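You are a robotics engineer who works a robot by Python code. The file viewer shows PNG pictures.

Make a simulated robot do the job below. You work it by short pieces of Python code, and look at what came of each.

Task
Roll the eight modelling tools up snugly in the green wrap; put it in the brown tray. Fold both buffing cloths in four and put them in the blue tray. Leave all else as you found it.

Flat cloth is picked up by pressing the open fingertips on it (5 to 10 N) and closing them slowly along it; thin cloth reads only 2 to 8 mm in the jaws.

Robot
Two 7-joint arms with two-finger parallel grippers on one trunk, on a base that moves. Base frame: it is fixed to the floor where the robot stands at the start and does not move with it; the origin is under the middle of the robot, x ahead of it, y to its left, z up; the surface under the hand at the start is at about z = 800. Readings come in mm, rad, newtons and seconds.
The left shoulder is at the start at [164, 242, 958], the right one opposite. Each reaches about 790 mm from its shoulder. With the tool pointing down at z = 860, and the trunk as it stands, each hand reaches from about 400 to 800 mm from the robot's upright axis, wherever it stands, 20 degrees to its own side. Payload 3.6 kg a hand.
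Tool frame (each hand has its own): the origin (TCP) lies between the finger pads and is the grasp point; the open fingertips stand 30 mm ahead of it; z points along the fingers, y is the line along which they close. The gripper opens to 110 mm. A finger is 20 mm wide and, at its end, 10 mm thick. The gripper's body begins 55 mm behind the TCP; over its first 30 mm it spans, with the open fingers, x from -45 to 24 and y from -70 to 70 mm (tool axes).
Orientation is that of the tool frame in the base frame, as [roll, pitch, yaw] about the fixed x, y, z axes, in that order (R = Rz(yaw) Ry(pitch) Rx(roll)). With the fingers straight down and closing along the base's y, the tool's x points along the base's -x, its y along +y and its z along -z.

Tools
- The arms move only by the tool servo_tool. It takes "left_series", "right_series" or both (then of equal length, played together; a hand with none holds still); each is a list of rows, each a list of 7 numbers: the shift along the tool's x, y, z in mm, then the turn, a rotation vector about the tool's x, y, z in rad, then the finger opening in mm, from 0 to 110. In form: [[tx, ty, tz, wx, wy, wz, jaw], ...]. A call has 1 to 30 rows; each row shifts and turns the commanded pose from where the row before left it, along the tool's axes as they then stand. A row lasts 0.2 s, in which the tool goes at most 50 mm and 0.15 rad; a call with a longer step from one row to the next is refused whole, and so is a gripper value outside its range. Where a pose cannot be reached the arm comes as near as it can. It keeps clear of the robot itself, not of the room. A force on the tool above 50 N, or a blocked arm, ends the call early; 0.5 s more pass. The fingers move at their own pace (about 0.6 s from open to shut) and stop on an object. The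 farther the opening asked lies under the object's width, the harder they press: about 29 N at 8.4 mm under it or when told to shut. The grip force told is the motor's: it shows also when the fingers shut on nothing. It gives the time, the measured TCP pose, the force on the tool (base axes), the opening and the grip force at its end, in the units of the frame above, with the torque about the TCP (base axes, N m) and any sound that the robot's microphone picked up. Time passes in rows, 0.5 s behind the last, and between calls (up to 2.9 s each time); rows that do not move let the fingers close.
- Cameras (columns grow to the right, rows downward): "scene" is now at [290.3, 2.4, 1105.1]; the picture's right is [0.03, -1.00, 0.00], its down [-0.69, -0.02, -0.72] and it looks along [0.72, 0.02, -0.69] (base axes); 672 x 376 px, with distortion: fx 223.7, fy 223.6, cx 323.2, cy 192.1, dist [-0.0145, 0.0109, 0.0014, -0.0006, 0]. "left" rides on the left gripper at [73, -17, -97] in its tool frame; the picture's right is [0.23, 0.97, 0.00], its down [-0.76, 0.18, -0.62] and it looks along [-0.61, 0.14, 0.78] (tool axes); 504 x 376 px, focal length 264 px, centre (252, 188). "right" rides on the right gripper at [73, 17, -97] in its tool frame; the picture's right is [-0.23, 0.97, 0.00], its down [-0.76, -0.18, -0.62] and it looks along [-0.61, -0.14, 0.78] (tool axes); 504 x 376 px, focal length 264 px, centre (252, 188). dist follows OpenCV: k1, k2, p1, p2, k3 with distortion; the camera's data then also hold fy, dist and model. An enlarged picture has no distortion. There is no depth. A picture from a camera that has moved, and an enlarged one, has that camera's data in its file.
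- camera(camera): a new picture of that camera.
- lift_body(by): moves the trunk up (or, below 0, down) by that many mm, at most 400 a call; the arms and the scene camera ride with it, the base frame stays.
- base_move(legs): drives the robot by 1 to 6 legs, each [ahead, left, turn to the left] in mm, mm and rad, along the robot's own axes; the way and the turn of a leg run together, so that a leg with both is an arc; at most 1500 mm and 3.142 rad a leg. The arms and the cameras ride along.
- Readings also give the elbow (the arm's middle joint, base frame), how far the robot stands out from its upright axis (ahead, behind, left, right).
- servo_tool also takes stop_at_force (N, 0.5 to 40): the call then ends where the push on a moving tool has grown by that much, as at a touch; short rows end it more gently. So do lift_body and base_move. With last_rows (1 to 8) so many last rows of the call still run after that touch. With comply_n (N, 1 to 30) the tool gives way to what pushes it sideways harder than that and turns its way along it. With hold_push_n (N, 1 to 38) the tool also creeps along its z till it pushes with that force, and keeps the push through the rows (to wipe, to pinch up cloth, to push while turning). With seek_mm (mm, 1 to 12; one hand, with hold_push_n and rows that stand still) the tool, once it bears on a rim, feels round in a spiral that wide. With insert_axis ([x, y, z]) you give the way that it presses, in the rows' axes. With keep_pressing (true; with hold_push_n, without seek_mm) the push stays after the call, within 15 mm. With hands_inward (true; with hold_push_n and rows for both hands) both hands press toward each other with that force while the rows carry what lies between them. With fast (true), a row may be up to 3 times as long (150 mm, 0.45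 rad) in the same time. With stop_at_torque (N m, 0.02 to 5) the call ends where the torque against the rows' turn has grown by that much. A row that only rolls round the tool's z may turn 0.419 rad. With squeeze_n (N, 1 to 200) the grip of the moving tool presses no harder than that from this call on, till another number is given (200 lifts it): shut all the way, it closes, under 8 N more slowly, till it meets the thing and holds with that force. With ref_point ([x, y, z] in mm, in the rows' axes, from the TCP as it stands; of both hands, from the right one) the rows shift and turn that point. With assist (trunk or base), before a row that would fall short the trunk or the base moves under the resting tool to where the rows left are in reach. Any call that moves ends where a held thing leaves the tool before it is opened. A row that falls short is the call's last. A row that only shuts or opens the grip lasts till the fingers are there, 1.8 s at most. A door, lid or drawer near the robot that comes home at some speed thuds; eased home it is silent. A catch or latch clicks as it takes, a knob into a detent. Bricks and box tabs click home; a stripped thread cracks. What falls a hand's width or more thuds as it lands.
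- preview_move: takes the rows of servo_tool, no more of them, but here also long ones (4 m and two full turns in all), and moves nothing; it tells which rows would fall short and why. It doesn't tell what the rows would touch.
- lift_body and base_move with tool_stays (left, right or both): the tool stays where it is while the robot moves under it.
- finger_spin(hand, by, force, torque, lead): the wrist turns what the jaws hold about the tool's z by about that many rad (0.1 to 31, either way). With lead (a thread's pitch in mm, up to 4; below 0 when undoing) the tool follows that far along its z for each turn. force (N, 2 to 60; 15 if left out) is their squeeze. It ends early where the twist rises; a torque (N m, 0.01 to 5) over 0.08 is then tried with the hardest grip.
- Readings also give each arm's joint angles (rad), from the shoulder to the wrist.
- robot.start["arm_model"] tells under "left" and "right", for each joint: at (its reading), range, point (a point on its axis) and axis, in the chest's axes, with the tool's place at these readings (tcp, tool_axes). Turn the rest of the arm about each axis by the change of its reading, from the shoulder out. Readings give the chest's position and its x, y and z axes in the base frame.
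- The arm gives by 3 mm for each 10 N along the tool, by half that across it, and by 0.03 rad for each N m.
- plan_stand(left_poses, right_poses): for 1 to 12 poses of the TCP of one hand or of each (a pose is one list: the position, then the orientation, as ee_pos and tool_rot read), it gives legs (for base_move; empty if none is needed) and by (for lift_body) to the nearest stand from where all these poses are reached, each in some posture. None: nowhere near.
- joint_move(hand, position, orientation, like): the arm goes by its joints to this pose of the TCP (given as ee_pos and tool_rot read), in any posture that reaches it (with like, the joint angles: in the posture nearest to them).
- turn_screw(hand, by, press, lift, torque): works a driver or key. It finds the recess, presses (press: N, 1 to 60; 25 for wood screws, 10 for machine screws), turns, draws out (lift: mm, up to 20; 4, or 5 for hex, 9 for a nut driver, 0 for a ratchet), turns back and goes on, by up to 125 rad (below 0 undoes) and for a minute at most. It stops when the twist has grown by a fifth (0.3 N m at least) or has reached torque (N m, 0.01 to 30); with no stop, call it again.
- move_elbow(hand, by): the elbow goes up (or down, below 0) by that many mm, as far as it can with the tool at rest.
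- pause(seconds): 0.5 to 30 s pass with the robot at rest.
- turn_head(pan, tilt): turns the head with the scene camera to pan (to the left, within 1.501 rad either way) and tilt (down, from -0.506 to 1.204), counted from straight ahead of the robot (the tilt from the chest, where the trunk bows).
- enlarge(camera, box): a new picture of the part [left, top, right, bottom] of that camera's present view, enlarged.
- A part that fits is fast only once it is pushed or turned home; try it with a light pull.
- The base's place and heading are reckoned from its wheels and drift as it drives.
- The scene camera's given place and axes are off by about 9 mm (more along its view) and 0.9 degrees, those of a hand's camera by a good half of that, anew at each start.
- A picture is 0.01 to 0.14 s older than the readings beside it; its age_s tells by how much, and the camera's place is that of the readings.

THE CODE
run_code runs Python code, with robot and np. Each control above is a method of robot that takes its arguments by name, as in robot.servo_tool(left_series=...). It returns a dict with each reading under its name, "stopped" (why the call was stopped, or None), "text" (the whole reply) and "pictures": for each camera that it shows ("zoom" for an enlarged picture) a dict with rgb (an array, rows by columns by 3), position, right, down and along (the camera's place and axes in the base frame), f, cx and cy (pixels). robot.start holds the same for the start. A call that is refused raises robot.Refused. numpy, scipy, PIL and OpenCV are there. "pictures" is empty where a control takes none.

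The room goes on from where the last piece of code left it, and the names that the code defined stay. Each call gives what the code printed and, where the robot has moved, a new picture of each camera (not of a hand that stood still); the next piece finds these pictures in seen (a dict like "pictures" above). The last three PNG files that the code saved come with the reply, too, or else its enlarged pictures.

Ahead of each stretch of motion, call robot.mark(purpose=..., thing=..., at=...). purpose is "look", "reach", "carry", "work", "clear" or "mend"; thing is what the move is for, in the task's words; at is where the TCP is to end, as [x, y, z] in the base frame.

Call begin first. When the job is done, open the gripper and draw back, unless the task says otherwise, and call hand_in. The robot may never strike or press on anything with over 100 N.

Request:
begin()

```text
The code runs in /workdir/runs/start0.
time: 0.0
left_ee_pos: [379.7, 419.9, 915.3]
left_tool_rot: [-3.137, 0.0, 3.138]
left_wrist_force: [0.0, 0.0, 0.0]
left_ft_torque: [0.0, 0.0, 0.0]
left_width: 110.0
left_finger_force: 0.1
left_joint angles: [0.82, 2.416, -0.374, 2.234, 2.731, -1.487, 0.632]
left_elbow: [101.0, 456.9, 1177.0]
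right_ee_pos: [606.1, -362.4, 975.2]
right_tool_rot: [-3.14, -0.002, -3.142]
right_wrist_force: [0.0, 0.0, 0.0]
right_ft_torque: [0.0, 0.0, 0.0]
right_width: 110.0
right_finger_force: 0.0
right_joint angles: [2.457, 0.895, -1.616, 1.367, -2.349, 2.531, 2.641]
right_elbow: [360.1, -467.1, 1056.0]
trunk travel left (down, up): [-80.0, 683.0]
robot x, y, heading: [1.0, -0.2, 0.005]
stands out: [660.0, 270.0, 530.0, 530.0]
chest position: [146.9, 0.1, 966.0]
chest axes: [[0.9137, 0.0, -0.4065], [0.0, 1.0, 0.0], [0.4065, 0.0, 0.9137]]
head pan, tilt: [0.026, 0.761]
at 0 s; pictures: scene, right, left
```

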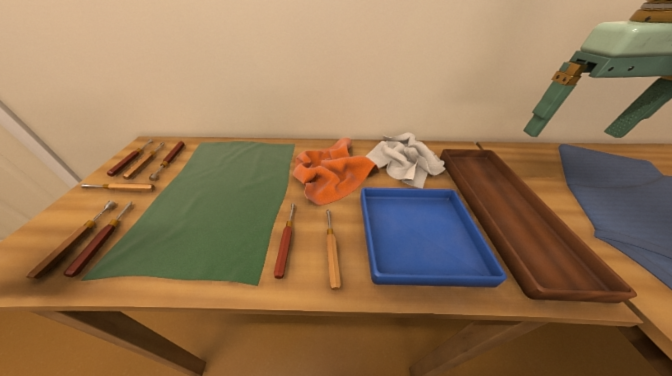

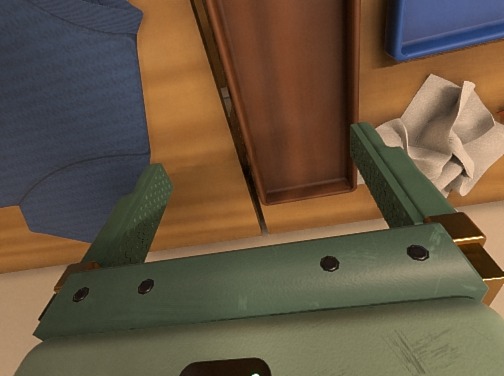

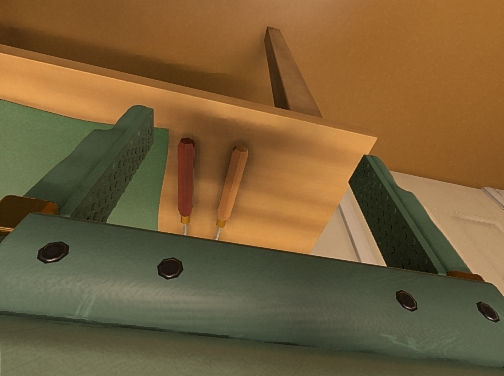

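```python
import numpy as np, cv2
from PIL import Image
print(robot.start.keys())
print({k:(v if k!='rgb' else v.shape) for k,v in robot.start['pictures']['scene'].items()})
print(robot.start['arm_model'])
print(robot.start['text'] if 'text' in robot.start else '')
Z={}
for n,b in [('a',[0,120,224,320]),('b',[180,120,400,320]),('c',[280,115,460,225])]:
    r=robot.enlarge(camera='scene',box=b)
    p=r['pictures']['zoom']; Z[n]=p
    print({k:(v if k!='rgb' else v.shape) for k,v in p.items()})
    Image.fromarray(p['rgb']).save(f'z_{n}.png')
```

```text
dict_keys(['stopped', 'text', 'time', 'left_ee_pos', 'left_tool_rot', 'left_wrist_force', 'left_ft_torque', 'left_width', 'left_finger_force', 'left_joint angles', 'left_elbow', 'right_ee_pos', 'right_tool_rot', 'right_wrist_force', 'right_ft_torque', 'right_width', 'right_finger_force', 'right_joint angles', 'right_elbow', 'trunk travel left (down, up)', 'robot x, y, heading', 'stands out', 'chest position', 'chest axes', 'head pan, tilt', 'pictures', 'arm_model'])
{'position': array([ 290.3,    2.4, 1105.1]), 'right': array([ 0.0265, -0.9996,  0.    ]), 'down': array([-0.69  , -0.0183, -0.7236]), 'along': array([ 0.7233,  0.0192, -0.6903]), 'f': 223.7, 'cx': 323.2, 'cy': 192.1, 'fy': 223.6, 'dist': array([-0.0145,  0.0109,  0.0014, -0.0006,  0.    ]), 'model': 'radial', 'age_s': 0.096, 'rgb': (376, 672, 3)}
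{'left': {'at': [0.82013, 2.41606, -0.37263, 2.23472, 2.73109, -1.48632, 0.63216], 'range': [[-1.15192, 2.96706], [-0.40143, 2.56563], [-2.56563, 2.56563], [0.03491, 2.51327], [-2.86234, 2.86234], [-2.86234, 2.86234], [-3.00197, 3.00197]], 'point': [[19.2, 173.7, 0.1], [19.2, 241.7, 0.1], [-32.0, 303.8, 47.8], [-127.9, 456.6, 174.3], [-35.9, 458.9, 203.8], [155.4, 420.8, 222.0], [177.7, 420.6, 171.7]], 'axis': [[0.0, -1.0, 0.0], [0.6816, 0.0, 0.7317], [0.5474, -0.6635, -0.51], [0.204, 0.6968, -0.6876], [-0.9765, 0.1943, -0.0928], [-0.6742, -0.6947, 0.2507], [-0.4069, 0.0046, 0.9135]], 'slides': [False, False, False, False, False, False, False], 'tcp': [232.7, 420.0, 48.4], 'tool_axes': [[-0.9135, 0.0032, -0.4069], [0.0048, 1.0, -0.0029], [0.4069, -0.0046, -0.9135]]}, 'right': {'at': [2.4569, 0.89466, -1.61635, 1.36607, -2.34939, 2.53108, 2.64156], 'range': [[-1.15192, 2.96706], [-0.40143, 2.56563], [-2.56563, 2.56563], [0.03491, 2.51327], [-2.86234, 2.86234], [-2.86234, 2.86234], [-3.00197, 3.00197]], 'point': [[19.2, -173.7, 0.1], [19.2, -241.7, 0.1], [56.3, -314.7, 45.5], [158.0, -466.8, 168.2], [221.2, -451.0, 239.6], [338.2, -362.2, 369.2], [360.4, -362.3, 318.9]], 'axis': [[0.0, -1.0, 0.0], [0.775, 0.0, -0.6319], [0.3955, -0.7799, 0.485], [-0.7518, 0.0285, 0.6588], [0.5971, 0.4535, 0.6617], [0.5832, 0.7587, -0.2903], [0.4048, -0.0018, -0.9144]], 'slides': [False, False, False, False, False, False, False], 'tcp': [415.1, -362.5, 195.4], 'tool_axes': [[-0.9144, 0.0007, -0.4048], [0.0014, 1.0, -0.0014], [0.4048, -0.0018, -0.9144]]}}
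time: 0.0
left_ee_pos: [379.7, 419.9, 915.3]
left_tool_rot: [-3.137, 0.0, 3.138]
left_wrist_force: [0.0, 0.0, 0.0]
left_ft_torque: [0.0, 0.0, 0.0]
left_width: 110.0
left_finger_force: 0.1
left_joint angles: [0.82, 2.416, -0.374, 2.234, 2.731, -1.487, 0.632]
left_elbow: [101.0, 456.9, 1177.0]
right_ee_pos: [606.1, -362.4, 975.2]
right_tool_rot: [-3.14, -0.002, -3.142]
right_wrist_force: [0.0, 0.0, 0.0]
right_ft_torque: [0.0, 0.0, 0.0]
right_width: 110.0
right_finger_force: 0.0
right_joint angles: [2.457, 0.895, -1.616, 1.367, -2.349, 2.531, 2.641]
right_elbow: [360.1, -467.1, 1056.0]
trunk travel left (down, up): [-80.0, 683.0]
robot x, y, heading: [1.0, -0.2, 0.005]
stands out: [660.0, 270.0, 530.0, 530.0]
chest position: [146.9, 0.1, 966.0]
chest axes: [[0.9137, 0.0, -0.4065], [0.0, 1.0, 0.0], [0.4065, 0.0, 0.9137]]
head pan, tilt: [0.026, 0.761]
{'position': array([ 290.3,    2.4, 1105.1]), 'right': array([ 0.0265, -0.9996,  0.    ]), 'down': array([-0.69  , -0.0183, -0.7236]), 'along': array([ 0.7233,  0.0192, -0.6903]), 'f': 420.6, 'cx': 651.7, 'cy': 136.6, 'age_s': 0.096, 'rgb': (378, 672, 3)}
{'position': array([ 290.3,    2.4, 1105.1]), 'right': array([ 0.0265, -0.9996,  0.    ]), 'down': array([-0.69  , -0.0183, -0.7236]), 'along': array([ 0.7233,  0.0192, -0.6903]), 'f': 420.6, 'cx': 398.5, 'cy': 136.5, 'age_s': 0.096, 'rgb': (378, 672, 3)}
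{'position': array([ 290.3,    2.4, 1105.1]), 'right': array([ 0.0265, -0.9996,  0.    ]), 'down': array([-0.69  , -0.0183, -0.7236]), 'along': array([ 0.7233,  0.0192, -0.6903]), 'f': 763.0, 'cx': 174.9, 'cy': 265.2, 'age_s': 0.096, 'rgb': (378, 672, 3)}
at 0 s; pictures: z_a.png, z_b.png, z_c.png
```

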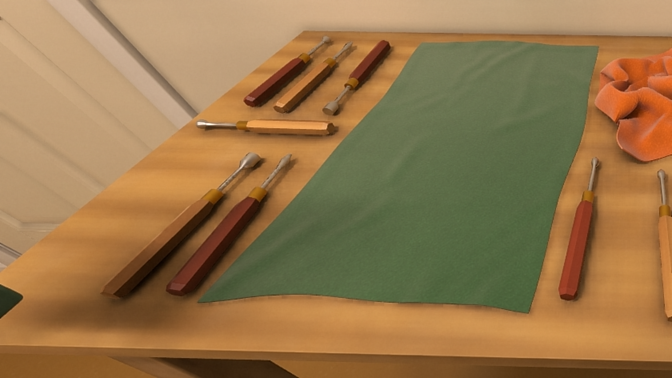

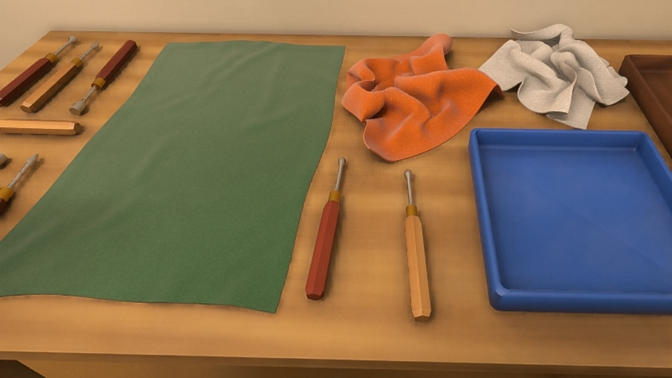

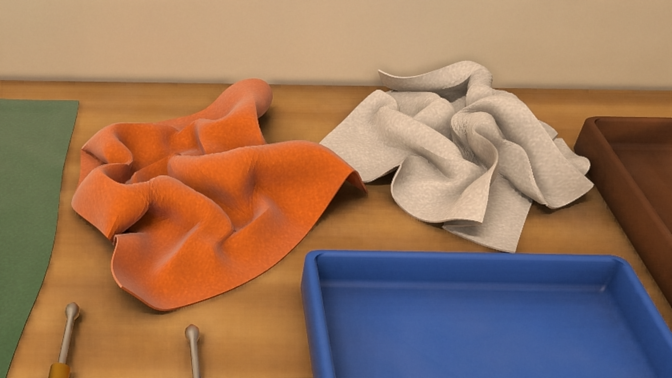

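```python
from scipy.spatial.transform import Rotation as Rot
def proj(p,P):
    P=np.asarray(P,float); d=P-p['position']
    x=d@p['right']; y=d@p['down']; z=d@p['along']
    z=np.where(z>1e-3,z,1e-3)
    a=x/z;b=y/z
    if 'dist' in p and p['dist'] is not None:
        k1,k2,p1,p2,k3=p['dist']; r2=np.minimum(a*a+b*b,10); s=1+k1*r2+k2*r2**2+k3*r2**3
        a,b=a*s+2*p1*a*b+p2*(r2+2*a*a), b*s+p1*(r2+2*b*b)+2*p2*a*b
    return np.stack([p['cx']+p['f']*a,p['cy']+p.get('fy',p['f'])*b],-1)
def ray(p,u,v):
    if 'dist' in p and p['dist'] is not None:
        K=np.array([[p['f'],0,p['cx']],[0,p.get('fy',p['f']),p['cy']],[0,0,1.]])
        a,b=cv2.undistortPoints(np.array([[[u,v]]],float),K,np.array(p['dist'],float))[0,0]
    else: a=(u-p['cx'])/p['f']; b=(v-p['cy'])/p['f']
    d=a*p['right']+b*p['down']+p['along']; return d/np.linalg.norm(d)
def bp(p,u,v,z=800):
    d=ray(p,u,v); t=(z-p['position'][2])/d[2]; return p['position']+t*d
def ortho(ps,x0,x1,y0,y1,s=1.0,z=800,grid=50,name=None):
    # picture: up = +x, left = +y
    H=int((x1-x0)*s);W=int((y1-y0)*s)
    X,Y=np.meshgrid(x1-(np.arange(H)+.5)/s,y1-(np.arange(W)+.5)/s,indexing='ij')
    P=np.stack([X,Y,np.full_like(X,z)],-1)
    out=np.zeros((H,W,3),np.uint8)
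    for p in ps:
        uv=proj(p,P).astype(np.float32); h,w=p['rgb'].shape[:2]
        m=(uv[...,0]>=1)&(uv[...,0]<w-2)&(uv[...,1]>=1)&(uv[...,1]<h-2)&(((P-p['position'])@p['along'])>0)
        im=cv2.remap(np.ascontiguousarray(p['rgb']),uv[...,0],uv[...,1],cv2.INTER_CUBIC)
        out[m]=im[m]
    raw=out.copy()
    if grid:
        ov=out.copy()
        for x in range(int(np.ceil(x0/grid))*grid,int(x1)+1,grid):
            r=int((x1-x)*s); cv2.line(ov,(0,r),(W,r),(255,255,255),1)
        for y in range(int(np.ceil(y0/grid))*grid,int(y1)+1,grid):
            c=int((y1-y)*s); cv2.line(ov,(c,0),(c,H),(255,255,255),1)
        out=cv2.addWeighted(out,.75,ov,.25,0)
        for x in range(int(np.ceil(x0/grid))*grid,int(x1)+1,grid):
            cv2.putText(out,str(x),(2,int((x1-x)*s)-2),0,.4,(0,255,255),1)
        for y in range(int(np.ceil(y0/grid))*grid,int(y1)+1,grid):
            cv2.putText(out,str(y),(int((y1-y)*s)+2,12),0,.4,(0,255,255),1)
    if name: Image.fromarray(out).save(name)
    return raw
def zoom(cam,box):
    return robot.enlarge(camera=cam,box=[int(b) for b in box])['pictures']['zoom']
def tiles(x0,x1,y0,y1,z=800,tw=150):
    sc=robot.camera(camera='scene')['pictures']['scene']
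    uv=proj(sc,[[x,y,z] for x in (x0,x1) for y in (y0,y1)])
    u0,v0=np.maximum(uv.min(0),0); u1,v1=np.minimum(uv.max(0),[672,376])
    th=tw*376/672
    ps=[sc]
    nu=max(1,int(np.ceil((u1-u0)/(tw-6)))); nv=max(1,int(np.ceil((v1-v0)/(th-6))))
    for i in range(nu):
        for j in range(nv):
            l=min(u0+i*(tw-6),672-tw); t=min(v0+j*(th-6),376-th)
            ps.append(zoom('scene',[l,t,l+tw,t+th]))
    return ps
ps0=tiles(380,950,-620,620)
ortho(ps0,380,950,-620,620,s=1.1,name='o_all.png')
ortho(ps0,380,950,-50,620,s=1.6,name='o_l.png');
ortho(ps0,380,950,-520,150,s=1.6,name='o_r.png');
```

```text
at 0 s; pictures: o_all.png, o_l.png, o_r.png
```

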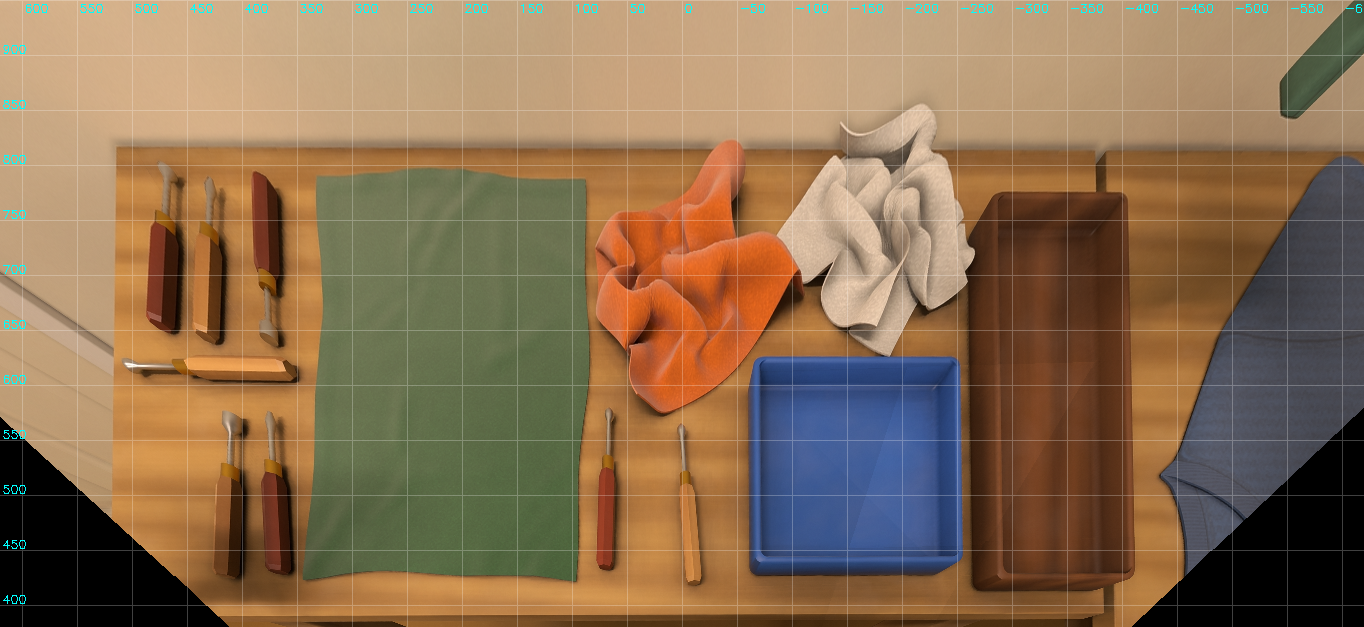

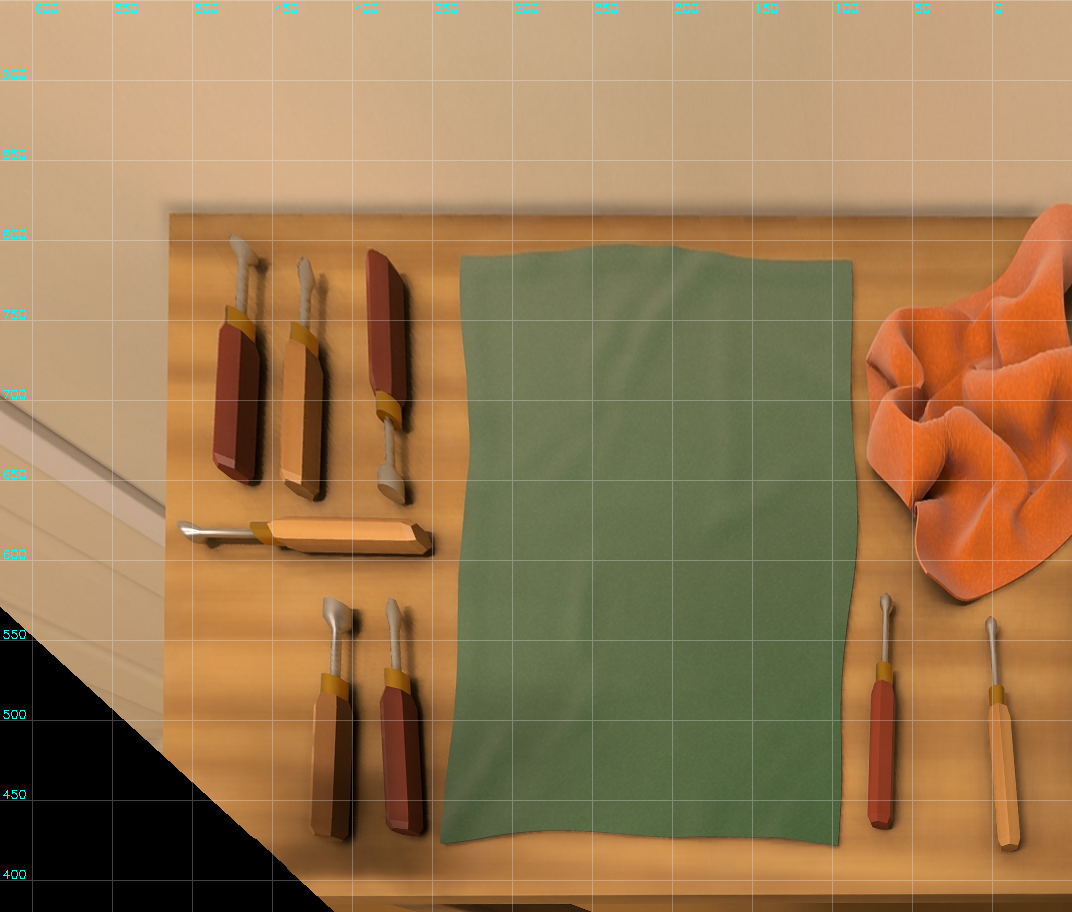

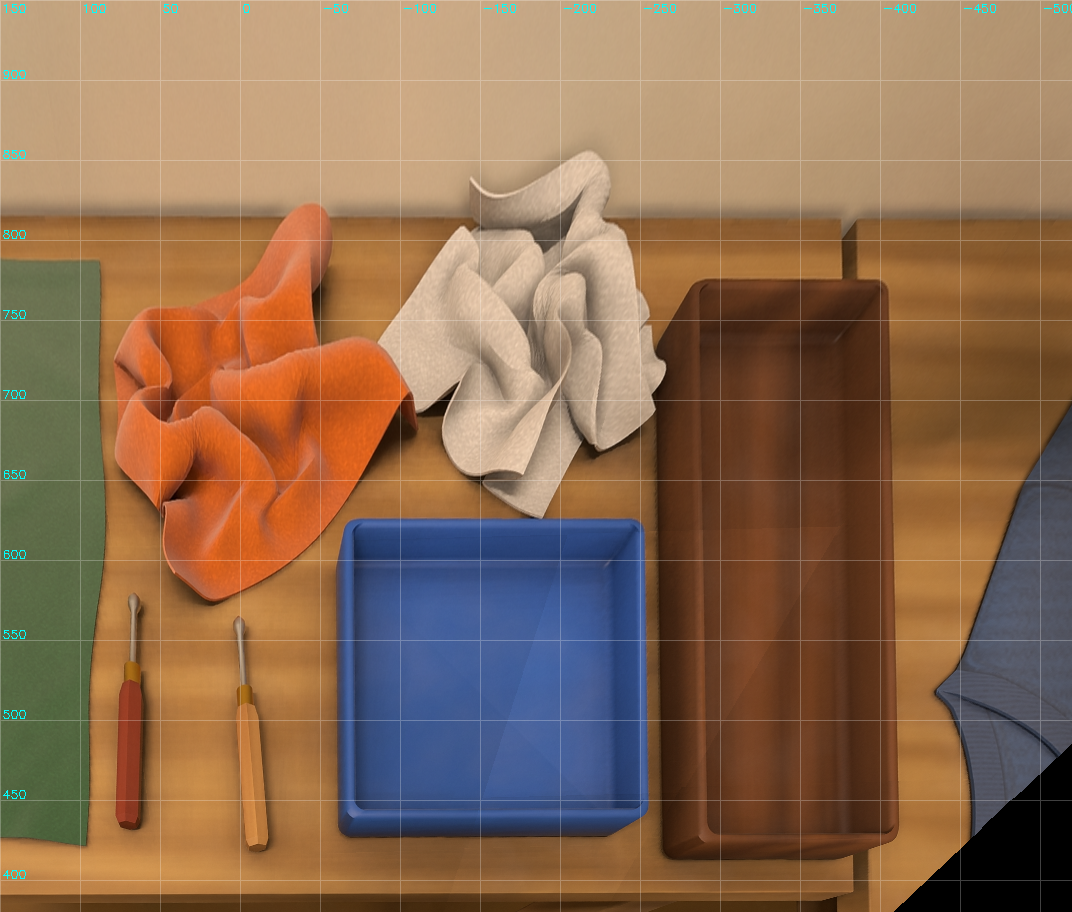

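```python
L0=robot.camera(camera='left')['pictures']['left']; R0=robot.camera(camera='right')['pictures']['right']
zl=zoom('left',[120,90,320,240]); zr=zoom('right',[240,0,504,197])
ortho([L0,zl],370,600,230,540,s=3,name='o_L0.png',grid=20)
ortho([R0,zr],550,850,-520,-80,s=2.4,name='o_R0.png',grid=20)
ortho(ps0,370,600,230,540,s=3,name='o_S0.png',grid=20);
```

```text
at 0 s; pictures: o_L0.png, o_R0.png, o_S0.png
```

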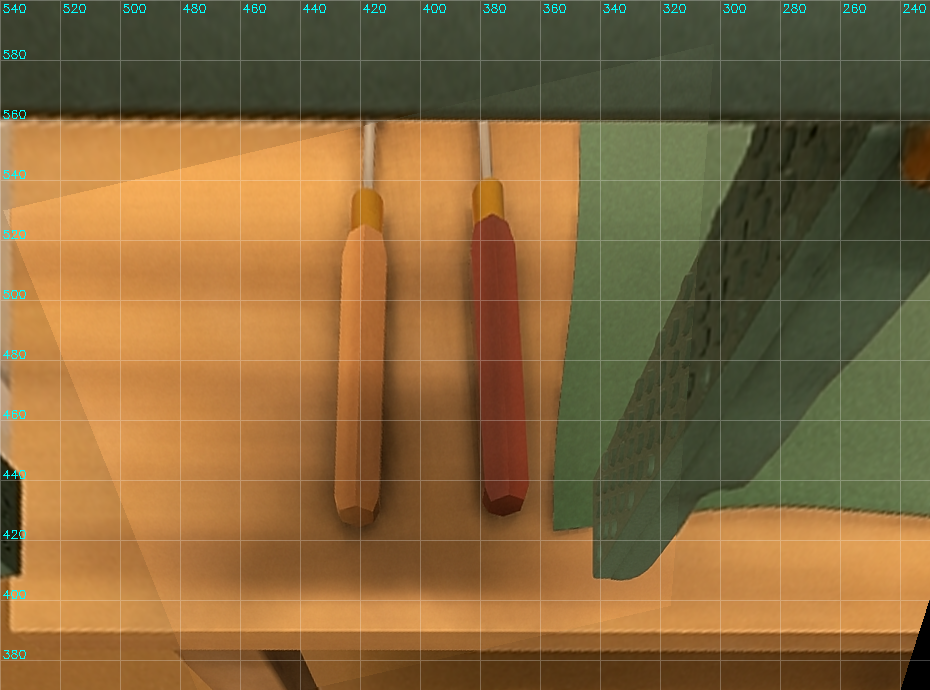

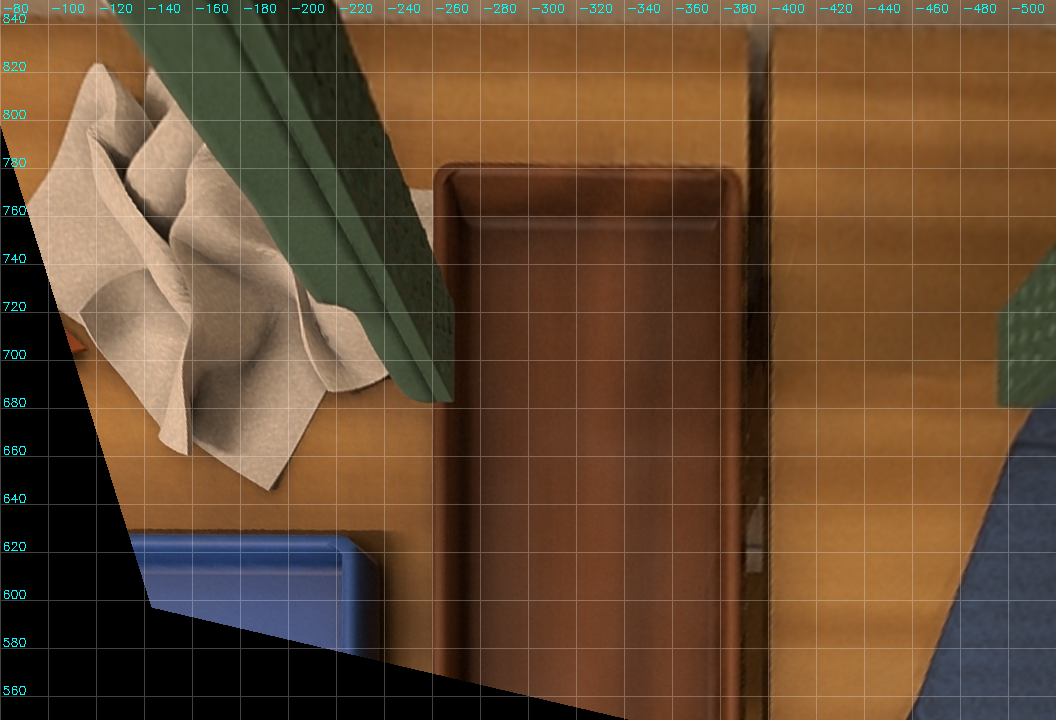

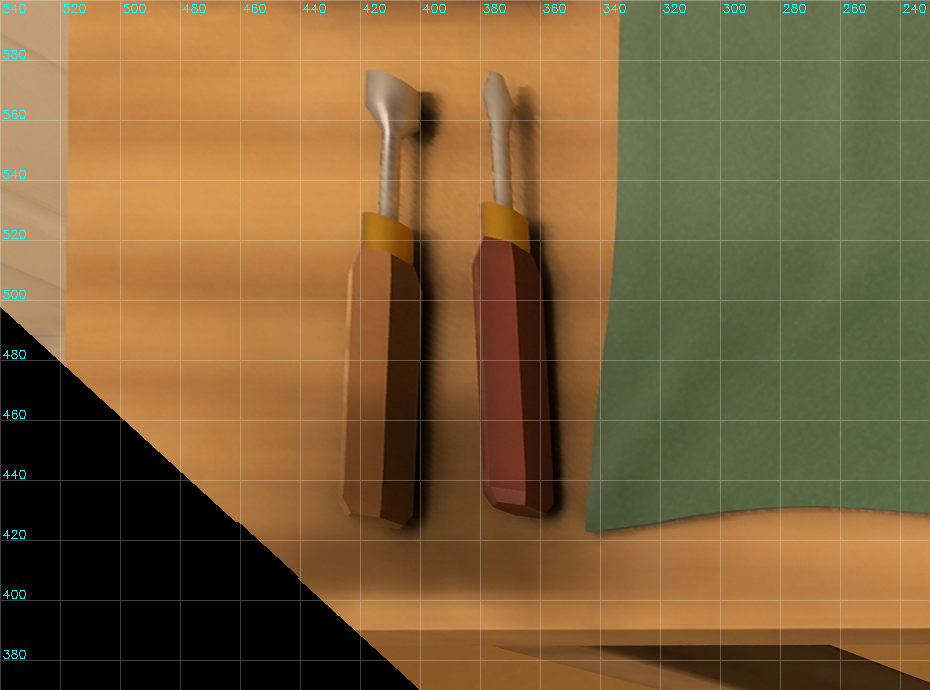

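```python
S0=robot.start
def Rm(rpy): return Rot.from_euler('xyz',rpy).as_matrix()
def pose(r,h): return np.array(r[h+'_ee_pos'],float),Rm(r[h+'_tool_rot'])
def draw_tips(p,r,h,w=None):
    P,R=pose(r,h); w=r[h+'_width'] if w is None else w
    im=p['rgb'].copy()
    for s in(-1,1):
        q=[P+R@np.array([x,s*(w/2+t),30]) for x,t in[(-10,0),(10,0),(10,10),(-10,10)]]
        uv=proj(p,q); cv2.polylines(im,[np.round(uv*16).astype(np.int32)],True,(255,0,0),1,cv2.LINE_AA,4)
        for x in(-10,10):
            uv=proj(p,[P+R@np.array([x,s*w/2,z]) for z in(30,-20)]); cv2.polylines(im,[np.round(uv*16).astype(np.int32)],False,(255,255,0),1,cv2.LINE_AA,4)
    return im
ft={}
ft['L1']=zoom('left',[80,85,200,175]); ft['L2']=zoom('left',[320,135,440,225])
ft['R1']=zoom('right',[100,145,220,235]); ft['R2']=zoom('right',[320,100,440,190])
ft['S']=zoom('scene',[500,55,672,152])
Image.fromarray(np.vstack([np.hstack([draw_tips(ft['L1'],S0,'left'),draw_tips(ft['L2'],S0,'left')]),np.hstack([draw_tips(ft['R1'],S0,'right'),draw_tips(ft['R2'],S0,'right')])])).save('a.png')
Image.fromarray(draw_tips(ft['S'],S0,'right')).resize((1344,756)).save('b.png')
print([v['rgb'].shape for v in ft.values()])
```

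```text
[(376, 504, 3), (376, 504, 3), (376, 504, 3), (376, 504, 3), (378, 672, 3)]
at 0 s; pictures: a.png, b.png
```

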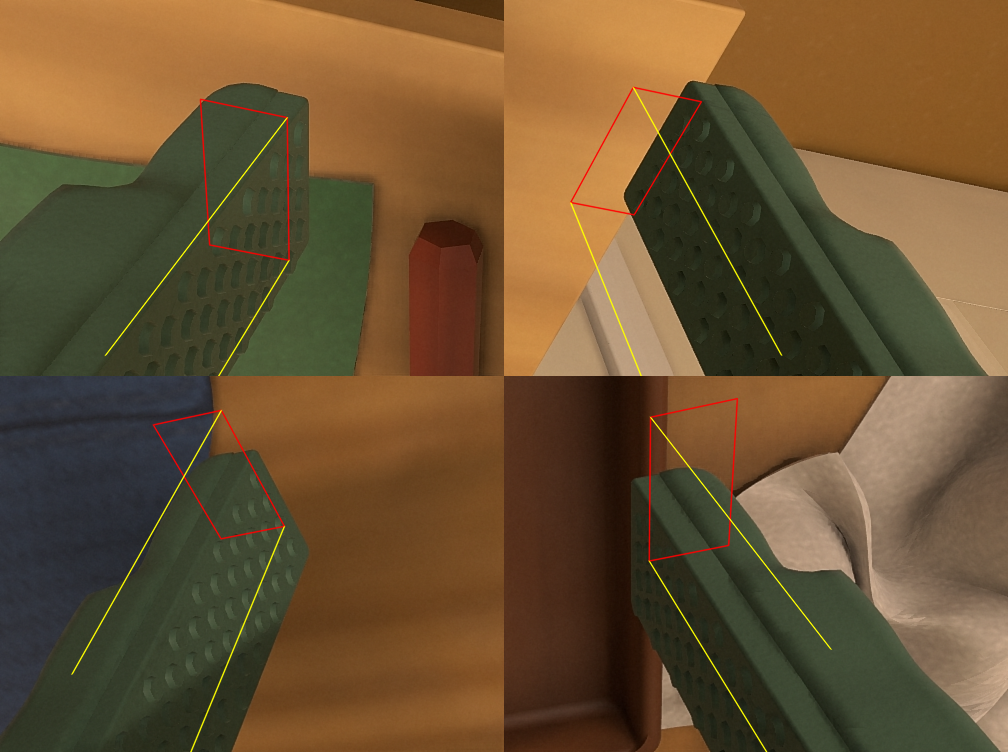

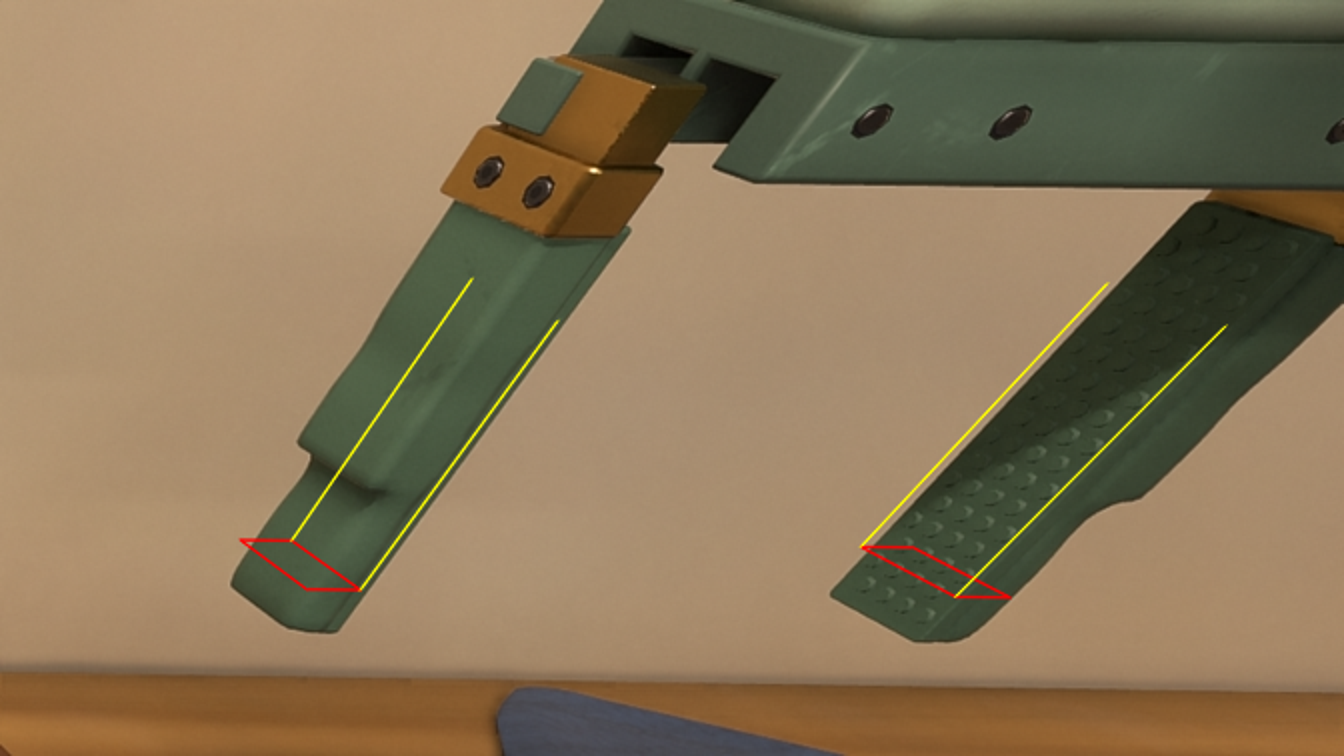

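```python
from scipy.optimize import least_squares
CAL={'scene':np.zeros(6),'left':np.zeros(6),'right':np.zeros(6)}
def corr(p,cam,c=None):
    c=CAL[cam] if c is None else c
    A=np.stack([p['right'],p['down'],p['along']],1)
    U,_,Vt=np.linalg.svd(A); A=U@Vt
    q=dict(p); q['position']=p['position']+A@c[:3]
    B=A@Rot.from_rotvec(c[3:]).as_matrix(); q['right'],q['down'],q['along']=B.T
    return q
sc0=ps0[0]
def nd(p): q=dict(p); q.pop('dist',None); return q
# shared points: (name, height above table, [(cam, picture, x,y in uncorrected ortho at z=800)])
def o(px,py,x1,y1,s): return (x1-py/s,y1-px/s,800)
pts=[('wrapNL',1,[('scene',sc0,o(587,531,600,540,3)),('left',L0,o(553,531,600,540,3))]),
     ('white',1,[('scene',sc0,o(542,517,950,150,1.6)),('right',R0,o(270,490,850,-80,2.4))]),
     ('tabFR',0,[('scene',sc0,o(842,219,950,150,1.6)),('right',R0,o(748,24,850,-80,2.4))]),
     ('fer1',8,[('scene',sc0,o(388,222,600,540,3)),('left',L0,o(368,194,600,540,3))]),
     ('fer2',8,[('scene',sc0,o(504,211,600,540,3)),('left',L0,o(487,184,600,540,3))]),
     ('end1',8,[('scene',sc0,o(378,518,600,540,3)),('left',L0,o(357,518,600,540,3))]),
     ('end2',8,[('scene',sc0,o(518,508,600,540,3)),('left',L0,o(505,506,600,540,3))]),
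     ]
obs=[(n,h,[(c,p,proj(p,P)) for c,p,P in l]) for n,h,l in pts]
tips=[('left','left',ft['L1'],(10,-55),(308,98)),('left','left',ft['L1'],(-10,-55),(309,243)),
('left','left',ft['L2'],(10,55),(186,81)),('left','left',ft['L2'],(-10,55),(119,197)),
('right','right',ft['R1'],(10,-55),(257,74)),('right','right',ft['R1'],(-10,-55),(309,175)),
('right','right',ft['R2'],(10,55),(127,103)),('right','right',ft['R2'],(-10,55),(127,234)),
('scene','right',ft['S'],(10,55),(169,316)),('scene','right',ft['S'],(-10,-55),(415,297)),('scene','right',ft['S'],(10,-55),(459,321))]
def res(v,verbose=False):
    C={'scene':v[0:6],'left':v[6:12],'right':v[12:18]}; T={'left':v[18:21],'right':v[21:24],'scene':np.zeros(3)}; zt=v[24]; hw=v[25]
    r=list(v[0:3]/6)+list(v[3:6]/.01)+list(v[6:9]/3)+list(v[9:12]/.006)+list(v[12:15]/3)+list(v[15:18]/.006)+list(v[18:24]/2)+[(zt-800)/5,(hw-1)/.1]
    def cp(p,c):
        q=corr(p,c,C[c]); q['position']=q['position']+T[c]; return q
    for n,h,l in obs:
        Q=[bp(cp(p,c),*uv,zt+h) for c,p,uv in l]
        sg=3 if n=='tabFR' else 1.0
        r+=list((Q[0]-Q[1])[:2]/sg)
        if verbose: print(n,np.round(Q[0],1),np.round(Q[1],1))
    a=bp(cp(sc0,'scene'),*proj(sc0,(500,517.5,800)),zt); b=bp(cp(L0,'left'),*proj(L0,(480,536.3,800)),zt); r.append(a[1]-b[1])
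    a=bp(cp(sc0,'scene'),*proj(sc0,(390.3,330,800)),zt); b=bp(cp(L0,'left'),*proj(L0,(389.5,340,800)),zt); r.append(a[0]-b[0])
    for c,h,p,(x,y),uv in tips:
        P,R=pose(S0,h); Q=P+T[h]+R@np.array([x*hw,y,30])
        e=proj(cp(p,c),Q)-np.array(uv); r+=list(e/3)
        if verbose: print(c,np.round(e,1))
    return np.array(r)
v0=np.zeros(26); v0[24]=800; v0[25]=1
sol=least_squares(res,v0); np.set_printoptions(suppress=True,precision=3,linewidth=150)
print(sol.cost,sol.x); res(sol.x,True);
```

```text
20.906577632012276 [ -6.616  -2.569  -5.983   0.008   0.005  -0.004  -5.121   1.063   6.611   0.004   0.001  -0.001  -0.95   -4.352  -9.254   0.002  -0.001  -0.008
  -0.293  -0.743  -0.684   0.597   0.016   0.088 799.565   0.964]
wrapNL [424.9 353.4 800.6] [424.6 352.3 800.6]
white [ 637.  -190.5  800.6] [ 636.8 -190.3  800.6]
tabFR [ 835.7 -388.9  799.6] [ 835.8 -390.8  799.6]
fer1 [524.2 411.8 807.6] [525.6 411.9 807.6]
fer2 [528.1 373.8 807.6] [528.8 374.8 807.6]
end1 [426.  414.1 807.6] [424.7 415.2 807.6]
end2 [429.4 368.4 807.6] [428.5 369.  807.6]
left [0.9 0.5]
left [-0.6  1.6]
left [-0.3 -1.3]
left [-0.7 -0.6]
right [-2.1  0.1]
right [0.3 2.4]
right [1.  0.9]
right [ 0.5 -4.1]
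scene [ 1.7 -0. ]
scene [-0.8 -0. ]
scene [-0.8  0. ]
at 0 s; pictures: none, as the robot has not moved
```

```python
CAL={'scene':sol.x[0:6].copy(),'left':sol.x[6:12].copy(),'right':sol.x[12:18].copy()}
def cam(c): return corr(robot.camera(camera=c)['pictures'][c],c)
def czoom(c,box): return corr(zoom(c,box),c)
def ctiles(x0,x1,y0,y1,z=800,tw=150): return [corr(p,'scene') for p in tiles(x0-15,x1+15,y0-15,y1+15,z,tw)]
ps0c=[corr(p,'scene') for p in ps0]
ortho(ps0c,400,840,-60,560,s=2,z=808,name='a.png',grid=20)
# orientation helper: fingers down; yaw = direction (deg) of tool x (camera side) in base; then tilts about base y and base x
def ori(yaw,ty=0,tx=0):
    a=np.radians(yaw); X=np.array([np.cos(a),np.sin(a),0]); Zz=np.array([0,0,-1.]); Y=np.cross(Zz,X)
    return Rot.from_euler('y',ty,degrees=True).as_matrix()@Rot.from_euler('x',tx,degrees=True).as_matrix()@np.stack([X,Y,Zz],1)
def rpy(R): return Rot.from_matrix(R).as_euler('xyz')
def P6(p,R): return [float(a) for a in list(p)+list(rpy(R))]
print(ori(180), ori(90,45))
Lp=[P6([540,260,830],ori(90,t,-10)) for t in(-45,0,45)]; Rp=[P6([540,170,830],ori(-90,t,10)) for t in(-45,0,45)]
r=robot.plan_stand(left_poses=Lp,right_poses=Rp); print(r['text'])
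r=robot.plan_stand(left_poses=Lp+[P6([720,470,832],ori(180)),P6([480,410,832],ori(180))],right_poses=Rp+[P6([480,0,832],ori(180))]); print(r['text'])
```

```text
[[-1.  0.  0.]
 [ 0.  1.  0.]
 [ 0.  0. -1.]] [[ 0.     0.707 -0.707]
 [ 1.    -0.     0.   ]
 [-0.    -0.707 -0.707]]
legs: [[75.0, 75.0, 0.0], [0.0, 0.0, 0.262]]
by: 0.0
legs: [[150.0, 225.0, 0.0]]
by: 200.0
at 0 s; pictures: scene, a.png
```

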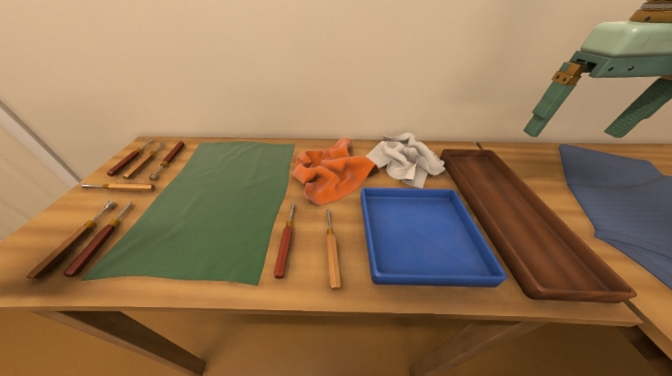

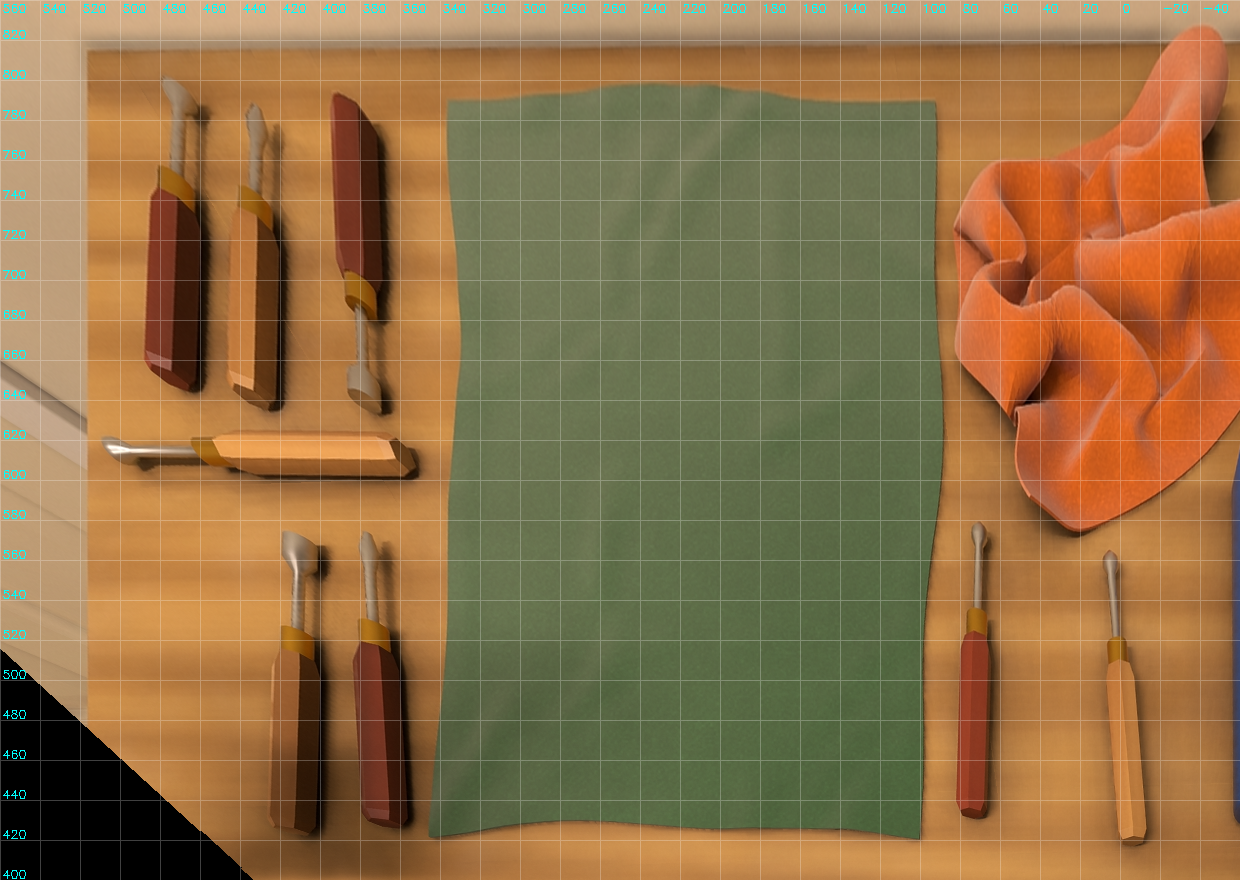

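```python
AM=S0['arm_model']
def skew(a): return np.array([[0,-a[2],a[1]],[a[2],0,-a[0]],[-a[1],a[0],0]])
def fk(h,q):
    m=AM[h]; R=np.eye(3); t=np.zeros(3); ax=[];pt=[]
    for i in range(7):
        a=np.array(m['axis'][i]);a=a/np.linalg.norm(a);p=np.array(m['point'][i]); ax.append(R@a); pt.append(R@p+t)
        K=skew(a); d=q[i]-m['at'][i]; Ri=np.eye(3)+np.sin(d)*K+(1-np.cos(d))*K@K
        t=R@(p-Ri@p)+t; R=R@Ri
    return R@np.array(m['tcp'])+t, R@np.array(m['tool_axes']).T, np.array(ax),np.array(pt)
def chest(r): return np.array(r['chest position'],float),np.array(r['chest axes'],float).T
for h in('left','right'):
    c,C=chest(S0); p,R,_,pt=fk(h,S0[h+'_joint angles']); print(c+C@p,np.round(C@R,2)); print(np.round(c+pt@C.T))
def ik(h,q0,P,R,ch,it=60):
    c,C=ch; Pt=C.T@(np.array(P)-c); Rt=C.T@R; q=np.array(q0,float); rg=np.array(AM[h]['range']); mid=rg.mean(1); half=(rg[:,1]-rg[:,0])/2
    for k in range(it):
        p,Rr,ax,pt=fk(h,q); e=np.r_[(Pt-p)/300,Rot.from_matrix(Rt@Rr.T).as_rotvec()]
        J=np.vstack([np.cross(ax,p-pt).T/300,ax.T])
        if np.linalg.norm(e)<1e-3 and k>3: break
        Jp=J.T@np.linalg.inv(J@J.T+1e-3*np.eye(6)); g=-0.1*((q-mid)/half)**5
        dq=Jp@e+(np.eye(7)-Jp@J)@g; n=np.abs(dq).max(); q=np.clip(q+dq*min(1,.25/n),rg[:,0]+.02,rg[:,1]-.02)
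    return q,np.linalg.norm(e[:3])*300,np.linalg.norm(e[3:])
def chestat(x,y,z,bow): return np.array([x,y,z],float),Rot.from_euler('y',bow,degrees=True).as_matrix()
def trackp(h,q0,poses,ch,n=6):
    c,C=ch; p,R,_,_=fk(h,q0); P0=c+C@p; R0_=C@R; q=np.array(q0); out=[]
    for P,R in poses:
        w=Rot.from_matrix(R0_.T@R).as_rotvec()
        for s in np.linspace(0,1,n+1)[1:]:
            q,e1,e2=ik(h,q,P0+s*(np.array(P)-P0),R0_@Rot.from_rotvec(w*s).as_matrix(),ch,25)
        out.append((q.copy(),e1,e2)); P0=np.array(P,float);R0_=R
    return out
for ch in [(147,215,966,24),(230,215,966,24),(200,215,1100,20),(250,215,1100,20),(200,215,1166,10)]:
    print(ch)
    for h,s in(('left',1),('right',-1)):
        ps=[([540,220+s*100,860],ori(180)),([540,220+s*50,835],ori(90*s,0,-10*s))]+[([540,220+s*50,830],ori(90*s,t,-10*s)) for t in(-50,30,50)]
        for q,e1,e2 in trackp(h,S0[h+'_joint angles'],ps,chestat(*ch)): print('  ',h,np.round(q,2),round(e1,1),round(e2,2))
```

```text
[379.047 420.52  915.463] [[-1.  0. -0.]
 [ 0.  1. -0.]
 [ 0. -0. -1.]]
[[ 164.  174.  958.]
 [ 164.  242.  958.]
 [ 137.  304. 1023.]
 [ 101.  457. 1177.]
 [ 197.  459. 1167.]
 [ 379.  421. 1106.]
 [ 379.  421. 1050.]]
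[ 605.463 -362.266  975.874] [[-1. -0. -0.]
 [-0.  1. -0.]
 [ 0. -0. -1.]]
[[ 164. -174.  958.]
 [ 164. -242.  958.]
 [ 217. -315.  985.]
 [ 360. -467. 1055.]
 [ 446. -451. 1095.]
 [ 606. -362. 1166.]
 [ 606. -362. 1111.]]
(147, 215, 966, 24)
   left [-0.68  2.55  1.28  1.85  2.48 -1.71  1.77] 28.4 0.09
   left [-0.81  2.55  1.36  1.85  2.34 -1.51  0.18] 42.5 0.12
   left [-0.85  2.55  1.26  2.39  1.26 -1.71  0.94] 42.5 0.12
   left [-0.99  2.55  1.44  1.47  2.84 -1.97  0.2 ] 93.8 0.22
   left [-0.91  2.55  1.21  1.26  2.84 -2.37  0.37] 235.5 0.71
   right [ 1.79  0.4  -1.02  1.83 -2.84  2.84  2.98] 12.5 0.29
   right [ 1.92  0.43 -1.28  1.82 -2.23  2.06  2.27] 0.0 0.0
   right [ 2.24  0.45 -1.83  2.36 -2.84  1.76  2.98] 19.1 0.1
   right [ 2.08  0.33 -1.6   1.39 -1.64  2.06  2.02] 0.0 0.0
   right [ 2.08  0.2  -1.78  1.09 -1.48  2.35  1.7 ] 0.0 0.0
(230, 215, 966, 24)
   left [-0.54  2.55  1.23  2.16  2.48 -1.56  1.92] 10.2 0.05
   left [-0.72  2.55  1.34  2.16  2.29 -1.41  0.39] 21.4 0.08
   left [-0.84  2.55  1.29  2.49  1.48 -2.06  1.36] 105.4 0.36
   left [-0.91  2.55  1.38  1.82  2.83 -1.71  0.23] 37.8 0.12
   left [-1.03  2.55  1.41  1.61  2.84 -2.05  0.36] 119.6 0.4
   right [ 1.77  0.41 -1.    2.14 -2.84  2.84  2.98] 13.6 0.54
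   right [ 1.82  0.44 -1.17  2.13 -2.31  2.19  2.47] 0.0 0.0
   right [ 2.28  0.33 -1.8   2.49 -2.84  2.07  2.98] 22.6 0.2
   right [ 1.89  0.43 -1.35  1.79 -1.77  2.07  2.35] 0.0 0.0
   right [ 1.92  0.39 -1.51  1.57 -1.49  2.14  2.18] 0.0 0.0
(200, 215, 1100, 20)
   left [-0.95  2.55  1.12  2.09  2.02 -1.4   1.92] 24.8 0.09
   left [-1.07  2.55  1.15  2.05  1.87 -1.2   0.33] 43.9 0.13
   left [-1.13  2.55  0.96  2.44  0.92 -1.99  1.36] 113.2 0.29
   left [-1.13  2.55  1.18  1.67  2.6  -1.47 -0.05] 75.5 0.2
   left [-1.13  2.55  1.22  1.43  2.84 -1.83 -0.01] 139.3 0.34
   right [ 1.28  0.46 -0.99  2.1  -2.84  2.68  2.98] 46.3 0.57
   right [ 1.5   0.48 -1.35  2.02 -2.5   1.91  2.43] 0.0 0.0
   right [ 1.99  0.31 -2.15  2.45 -2.84  1.86  2.98] 99.1 0.59
   right [ 1.69  0.4  -1.58  1.61 -1.8   1.81  2.22] 0.0 0.0
   right [ 1.69  0.29 -1.69  1.3  -1.58  2.03  1.94] 0.0 0.0
(250, 215, 1100, 20)
   left [-0.93  2.55  1.11  2.27  1.96 -1.38  2.09] 19.9 0.08
   left [-1.06  2.55  1.14  2.23  1.77 -1.21  0.53] 38.0 0.13
   left [-1.13  2.55  0.91  2.49  1.15 -2.4   1.73] 170.4 0.5
   left [-1.13  2.55  1.15  1.86  2.5  -1.35  0.03] 52.7 0.16
   left [-1.13  2.55  1.16  1.63  2.84 -1.64 -0.04] 98.6 0.25
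   right [ 1.22  0.48 -0.98  2.28 -2.84  2.77  2.98] 55.2 0.68
   right [ 1.45  0.49 -1.36  2.2  -2.58  1.98  2.55] 0.0 0.0
   right [ 2.01  0.18 -2.18  2.49 -2.84  2.03  2.98] 88.0 0.67
   right [ 1.59  0.46 -1.5   1.83 -1.9   1.82  2.39] 0.0 0.0
   right [ 1.6   0.38 -1.59  1.55 -1.63  1.95  2.16] 0.0 0.0
(200, 215, 1166, 10)
   left [-1.13  2.55  0.94  2.05  1.81 -1.18  1.9 ] 59.3 0.18
   left [-1.13  2.55  0.92  2.01  1.66 -0.91  0.32] 101.5 0.26
   left [-1.13  2.55  0.74  2.42  0.81 -2.09  1.65] 218.9 0.53
   left [-1.13  2.55  0.94  1.65  2.6  -1.18 -0.3 ] 143.9 0.34
   left [-1.13  2.55  1.01  1.44  2.84 -1.6  -0.25] 203.3 0.48
   right [ 0.91  0.46 -0.99  2.07 -2.84  2.47  2.98] 57.5 0.63
   right [ 1.21  0.48 -1.43  1.94 -2.57  1.76  2.44] 0.0 0.0
   right [ 1.69  0.29 -2.26  2.36 -2.84  1.79  2.98] 125.0 0.73
   right [ 1.4   0.37 -1.64  1.51 -1.85  1.71  2.18] 0.0 0.0
   right [ 1.4   0.23 -1.73  1.14 -1.63  1.97  1.85] 0.0 0.0
at 0 s; pictures: none, as the robot has not moved
```

```python
LAST=S0
def show(r,hands=('left','right')):
    global LAST; LAST=r
    s=f"t={r['time']} stopped={r['stopped']}"
    for h in hands:
        s+=f"\n {h}: p={r[h+'_ee_pos']} rot={r[h+'_tool_rot']} w={r[h+'_width']} ff={r[h+'_finger_force']} F={r[h+'_wrist_force']} q={r[h+'_joint angles']}"
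    known=('time','left_','right_','trunk travel','robot x','stands out','chest ','head pan')
    ex=[l for l in r['text'].split('\n') if not l.startswith(known)]
    print(s,*ex)
robot.mark(purpose='reach',thing='modelling tools',at=[380,635,1075])
r=robot.lift_body(by=160); print(r['text']); LAST=r
r=robot.base_move(legs=[[0,215,0]]); print(r['text']); LAST=r
```

```text
time: 2.5
left_ee_pos: [380.8, 420.0, 1074.0]
left_tool_rot: [-3.138, 0.002, 3.136]
left_wrist_force: [0.3, 0.0, 0.2]
left_ft_torque: [0.01, 0.03, 0.01]
left_width: 110.0
left_finger_force: 0.2
left_joint angles: [0.297, 2.36, -0.152, 2.037, 2.714, -1.454, 0.649]
left_elbow: [102.9, 464.8, 1343.0]
right_ee_pos: [607.4, -362.7, 1133.5]
right_tool_rot: [-3.141, -0.003, -3.142]
right_wrist_force: [-0.1, 0.0, 0.8]
right_ft_torque: [0.0, -0.02, 0.0]
right_width: 110.0
right_finger_force: 0.0
right_joint angles: [2.215, 0.654, -1.71, 0.92, -2.286, 2.407, 2.501]
right_elbow: [335.9, -408.9, 1230.9]
trunk travel left (down, up): [-240.0, 523.0]
robot x, y, heading: [1.1, -0.2, 0.005]
stands out: [670.0, 270.0, 540.0, 470.0]
chest position: [76.0, -0.2, 1126.4]
chest axes: [[0.9782, 0.0, -0.2078], [0.0, 1.0, 0.0001], [0.2078, -0.0001, 0.9782]]
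head pan, tilt: [0.026, 0.761]
time: 4.6
left_ee_pos: [380.8, 630.0, 1075.0]
left_tool_rot: [-3.138, 0.002, 3.133]
left_wrist_force: [0.0, 0.1, 0.2]
left_ft_torque: [-0.01, -0.01, 0.0]
left_width: 110.0
left_finger_force: 0.1
left_joint angles: [0.295, 2.361, -0.15, 2.035, 2.719, -1.457, 0.649]
left_elbow: [104.9, 675.1, 1343.1]
right_ee_pos: [604.3, -153.3, 1135.4]
right_tool_rot: [3.142, 0.0, 3.136]
right_wrist_force: [-0.3, 0.1, 0.2]
right_ft_torque: [-0.01, -0.04, 0.01]
right_width: 110.0
right_finger_force: 0.2
right_joint angles: [2.217, 0.654, -1.71, 0.922, -2.286, 2.407, 2.501]
right_elbow: [334.1, -199.1, 1232.0]
trunk travel left (down, up): [-240.0, 523.0]
robot x, y, heading: [-2.6, 206.7, -0.003]
stands out: [660.0, 270.0, 540.0, 470.0]
chest position: [74.5, 211.5, 1126.8]
chest axes: [[0.9784, -0.0039, -0.2069], [0.0038, 1.0, -0.0006], [0.2069, -0.0002, 0.9784]]
head pan, tilt: [0.026, 0.761]
at 5 s; pictures: scene, right, left
```

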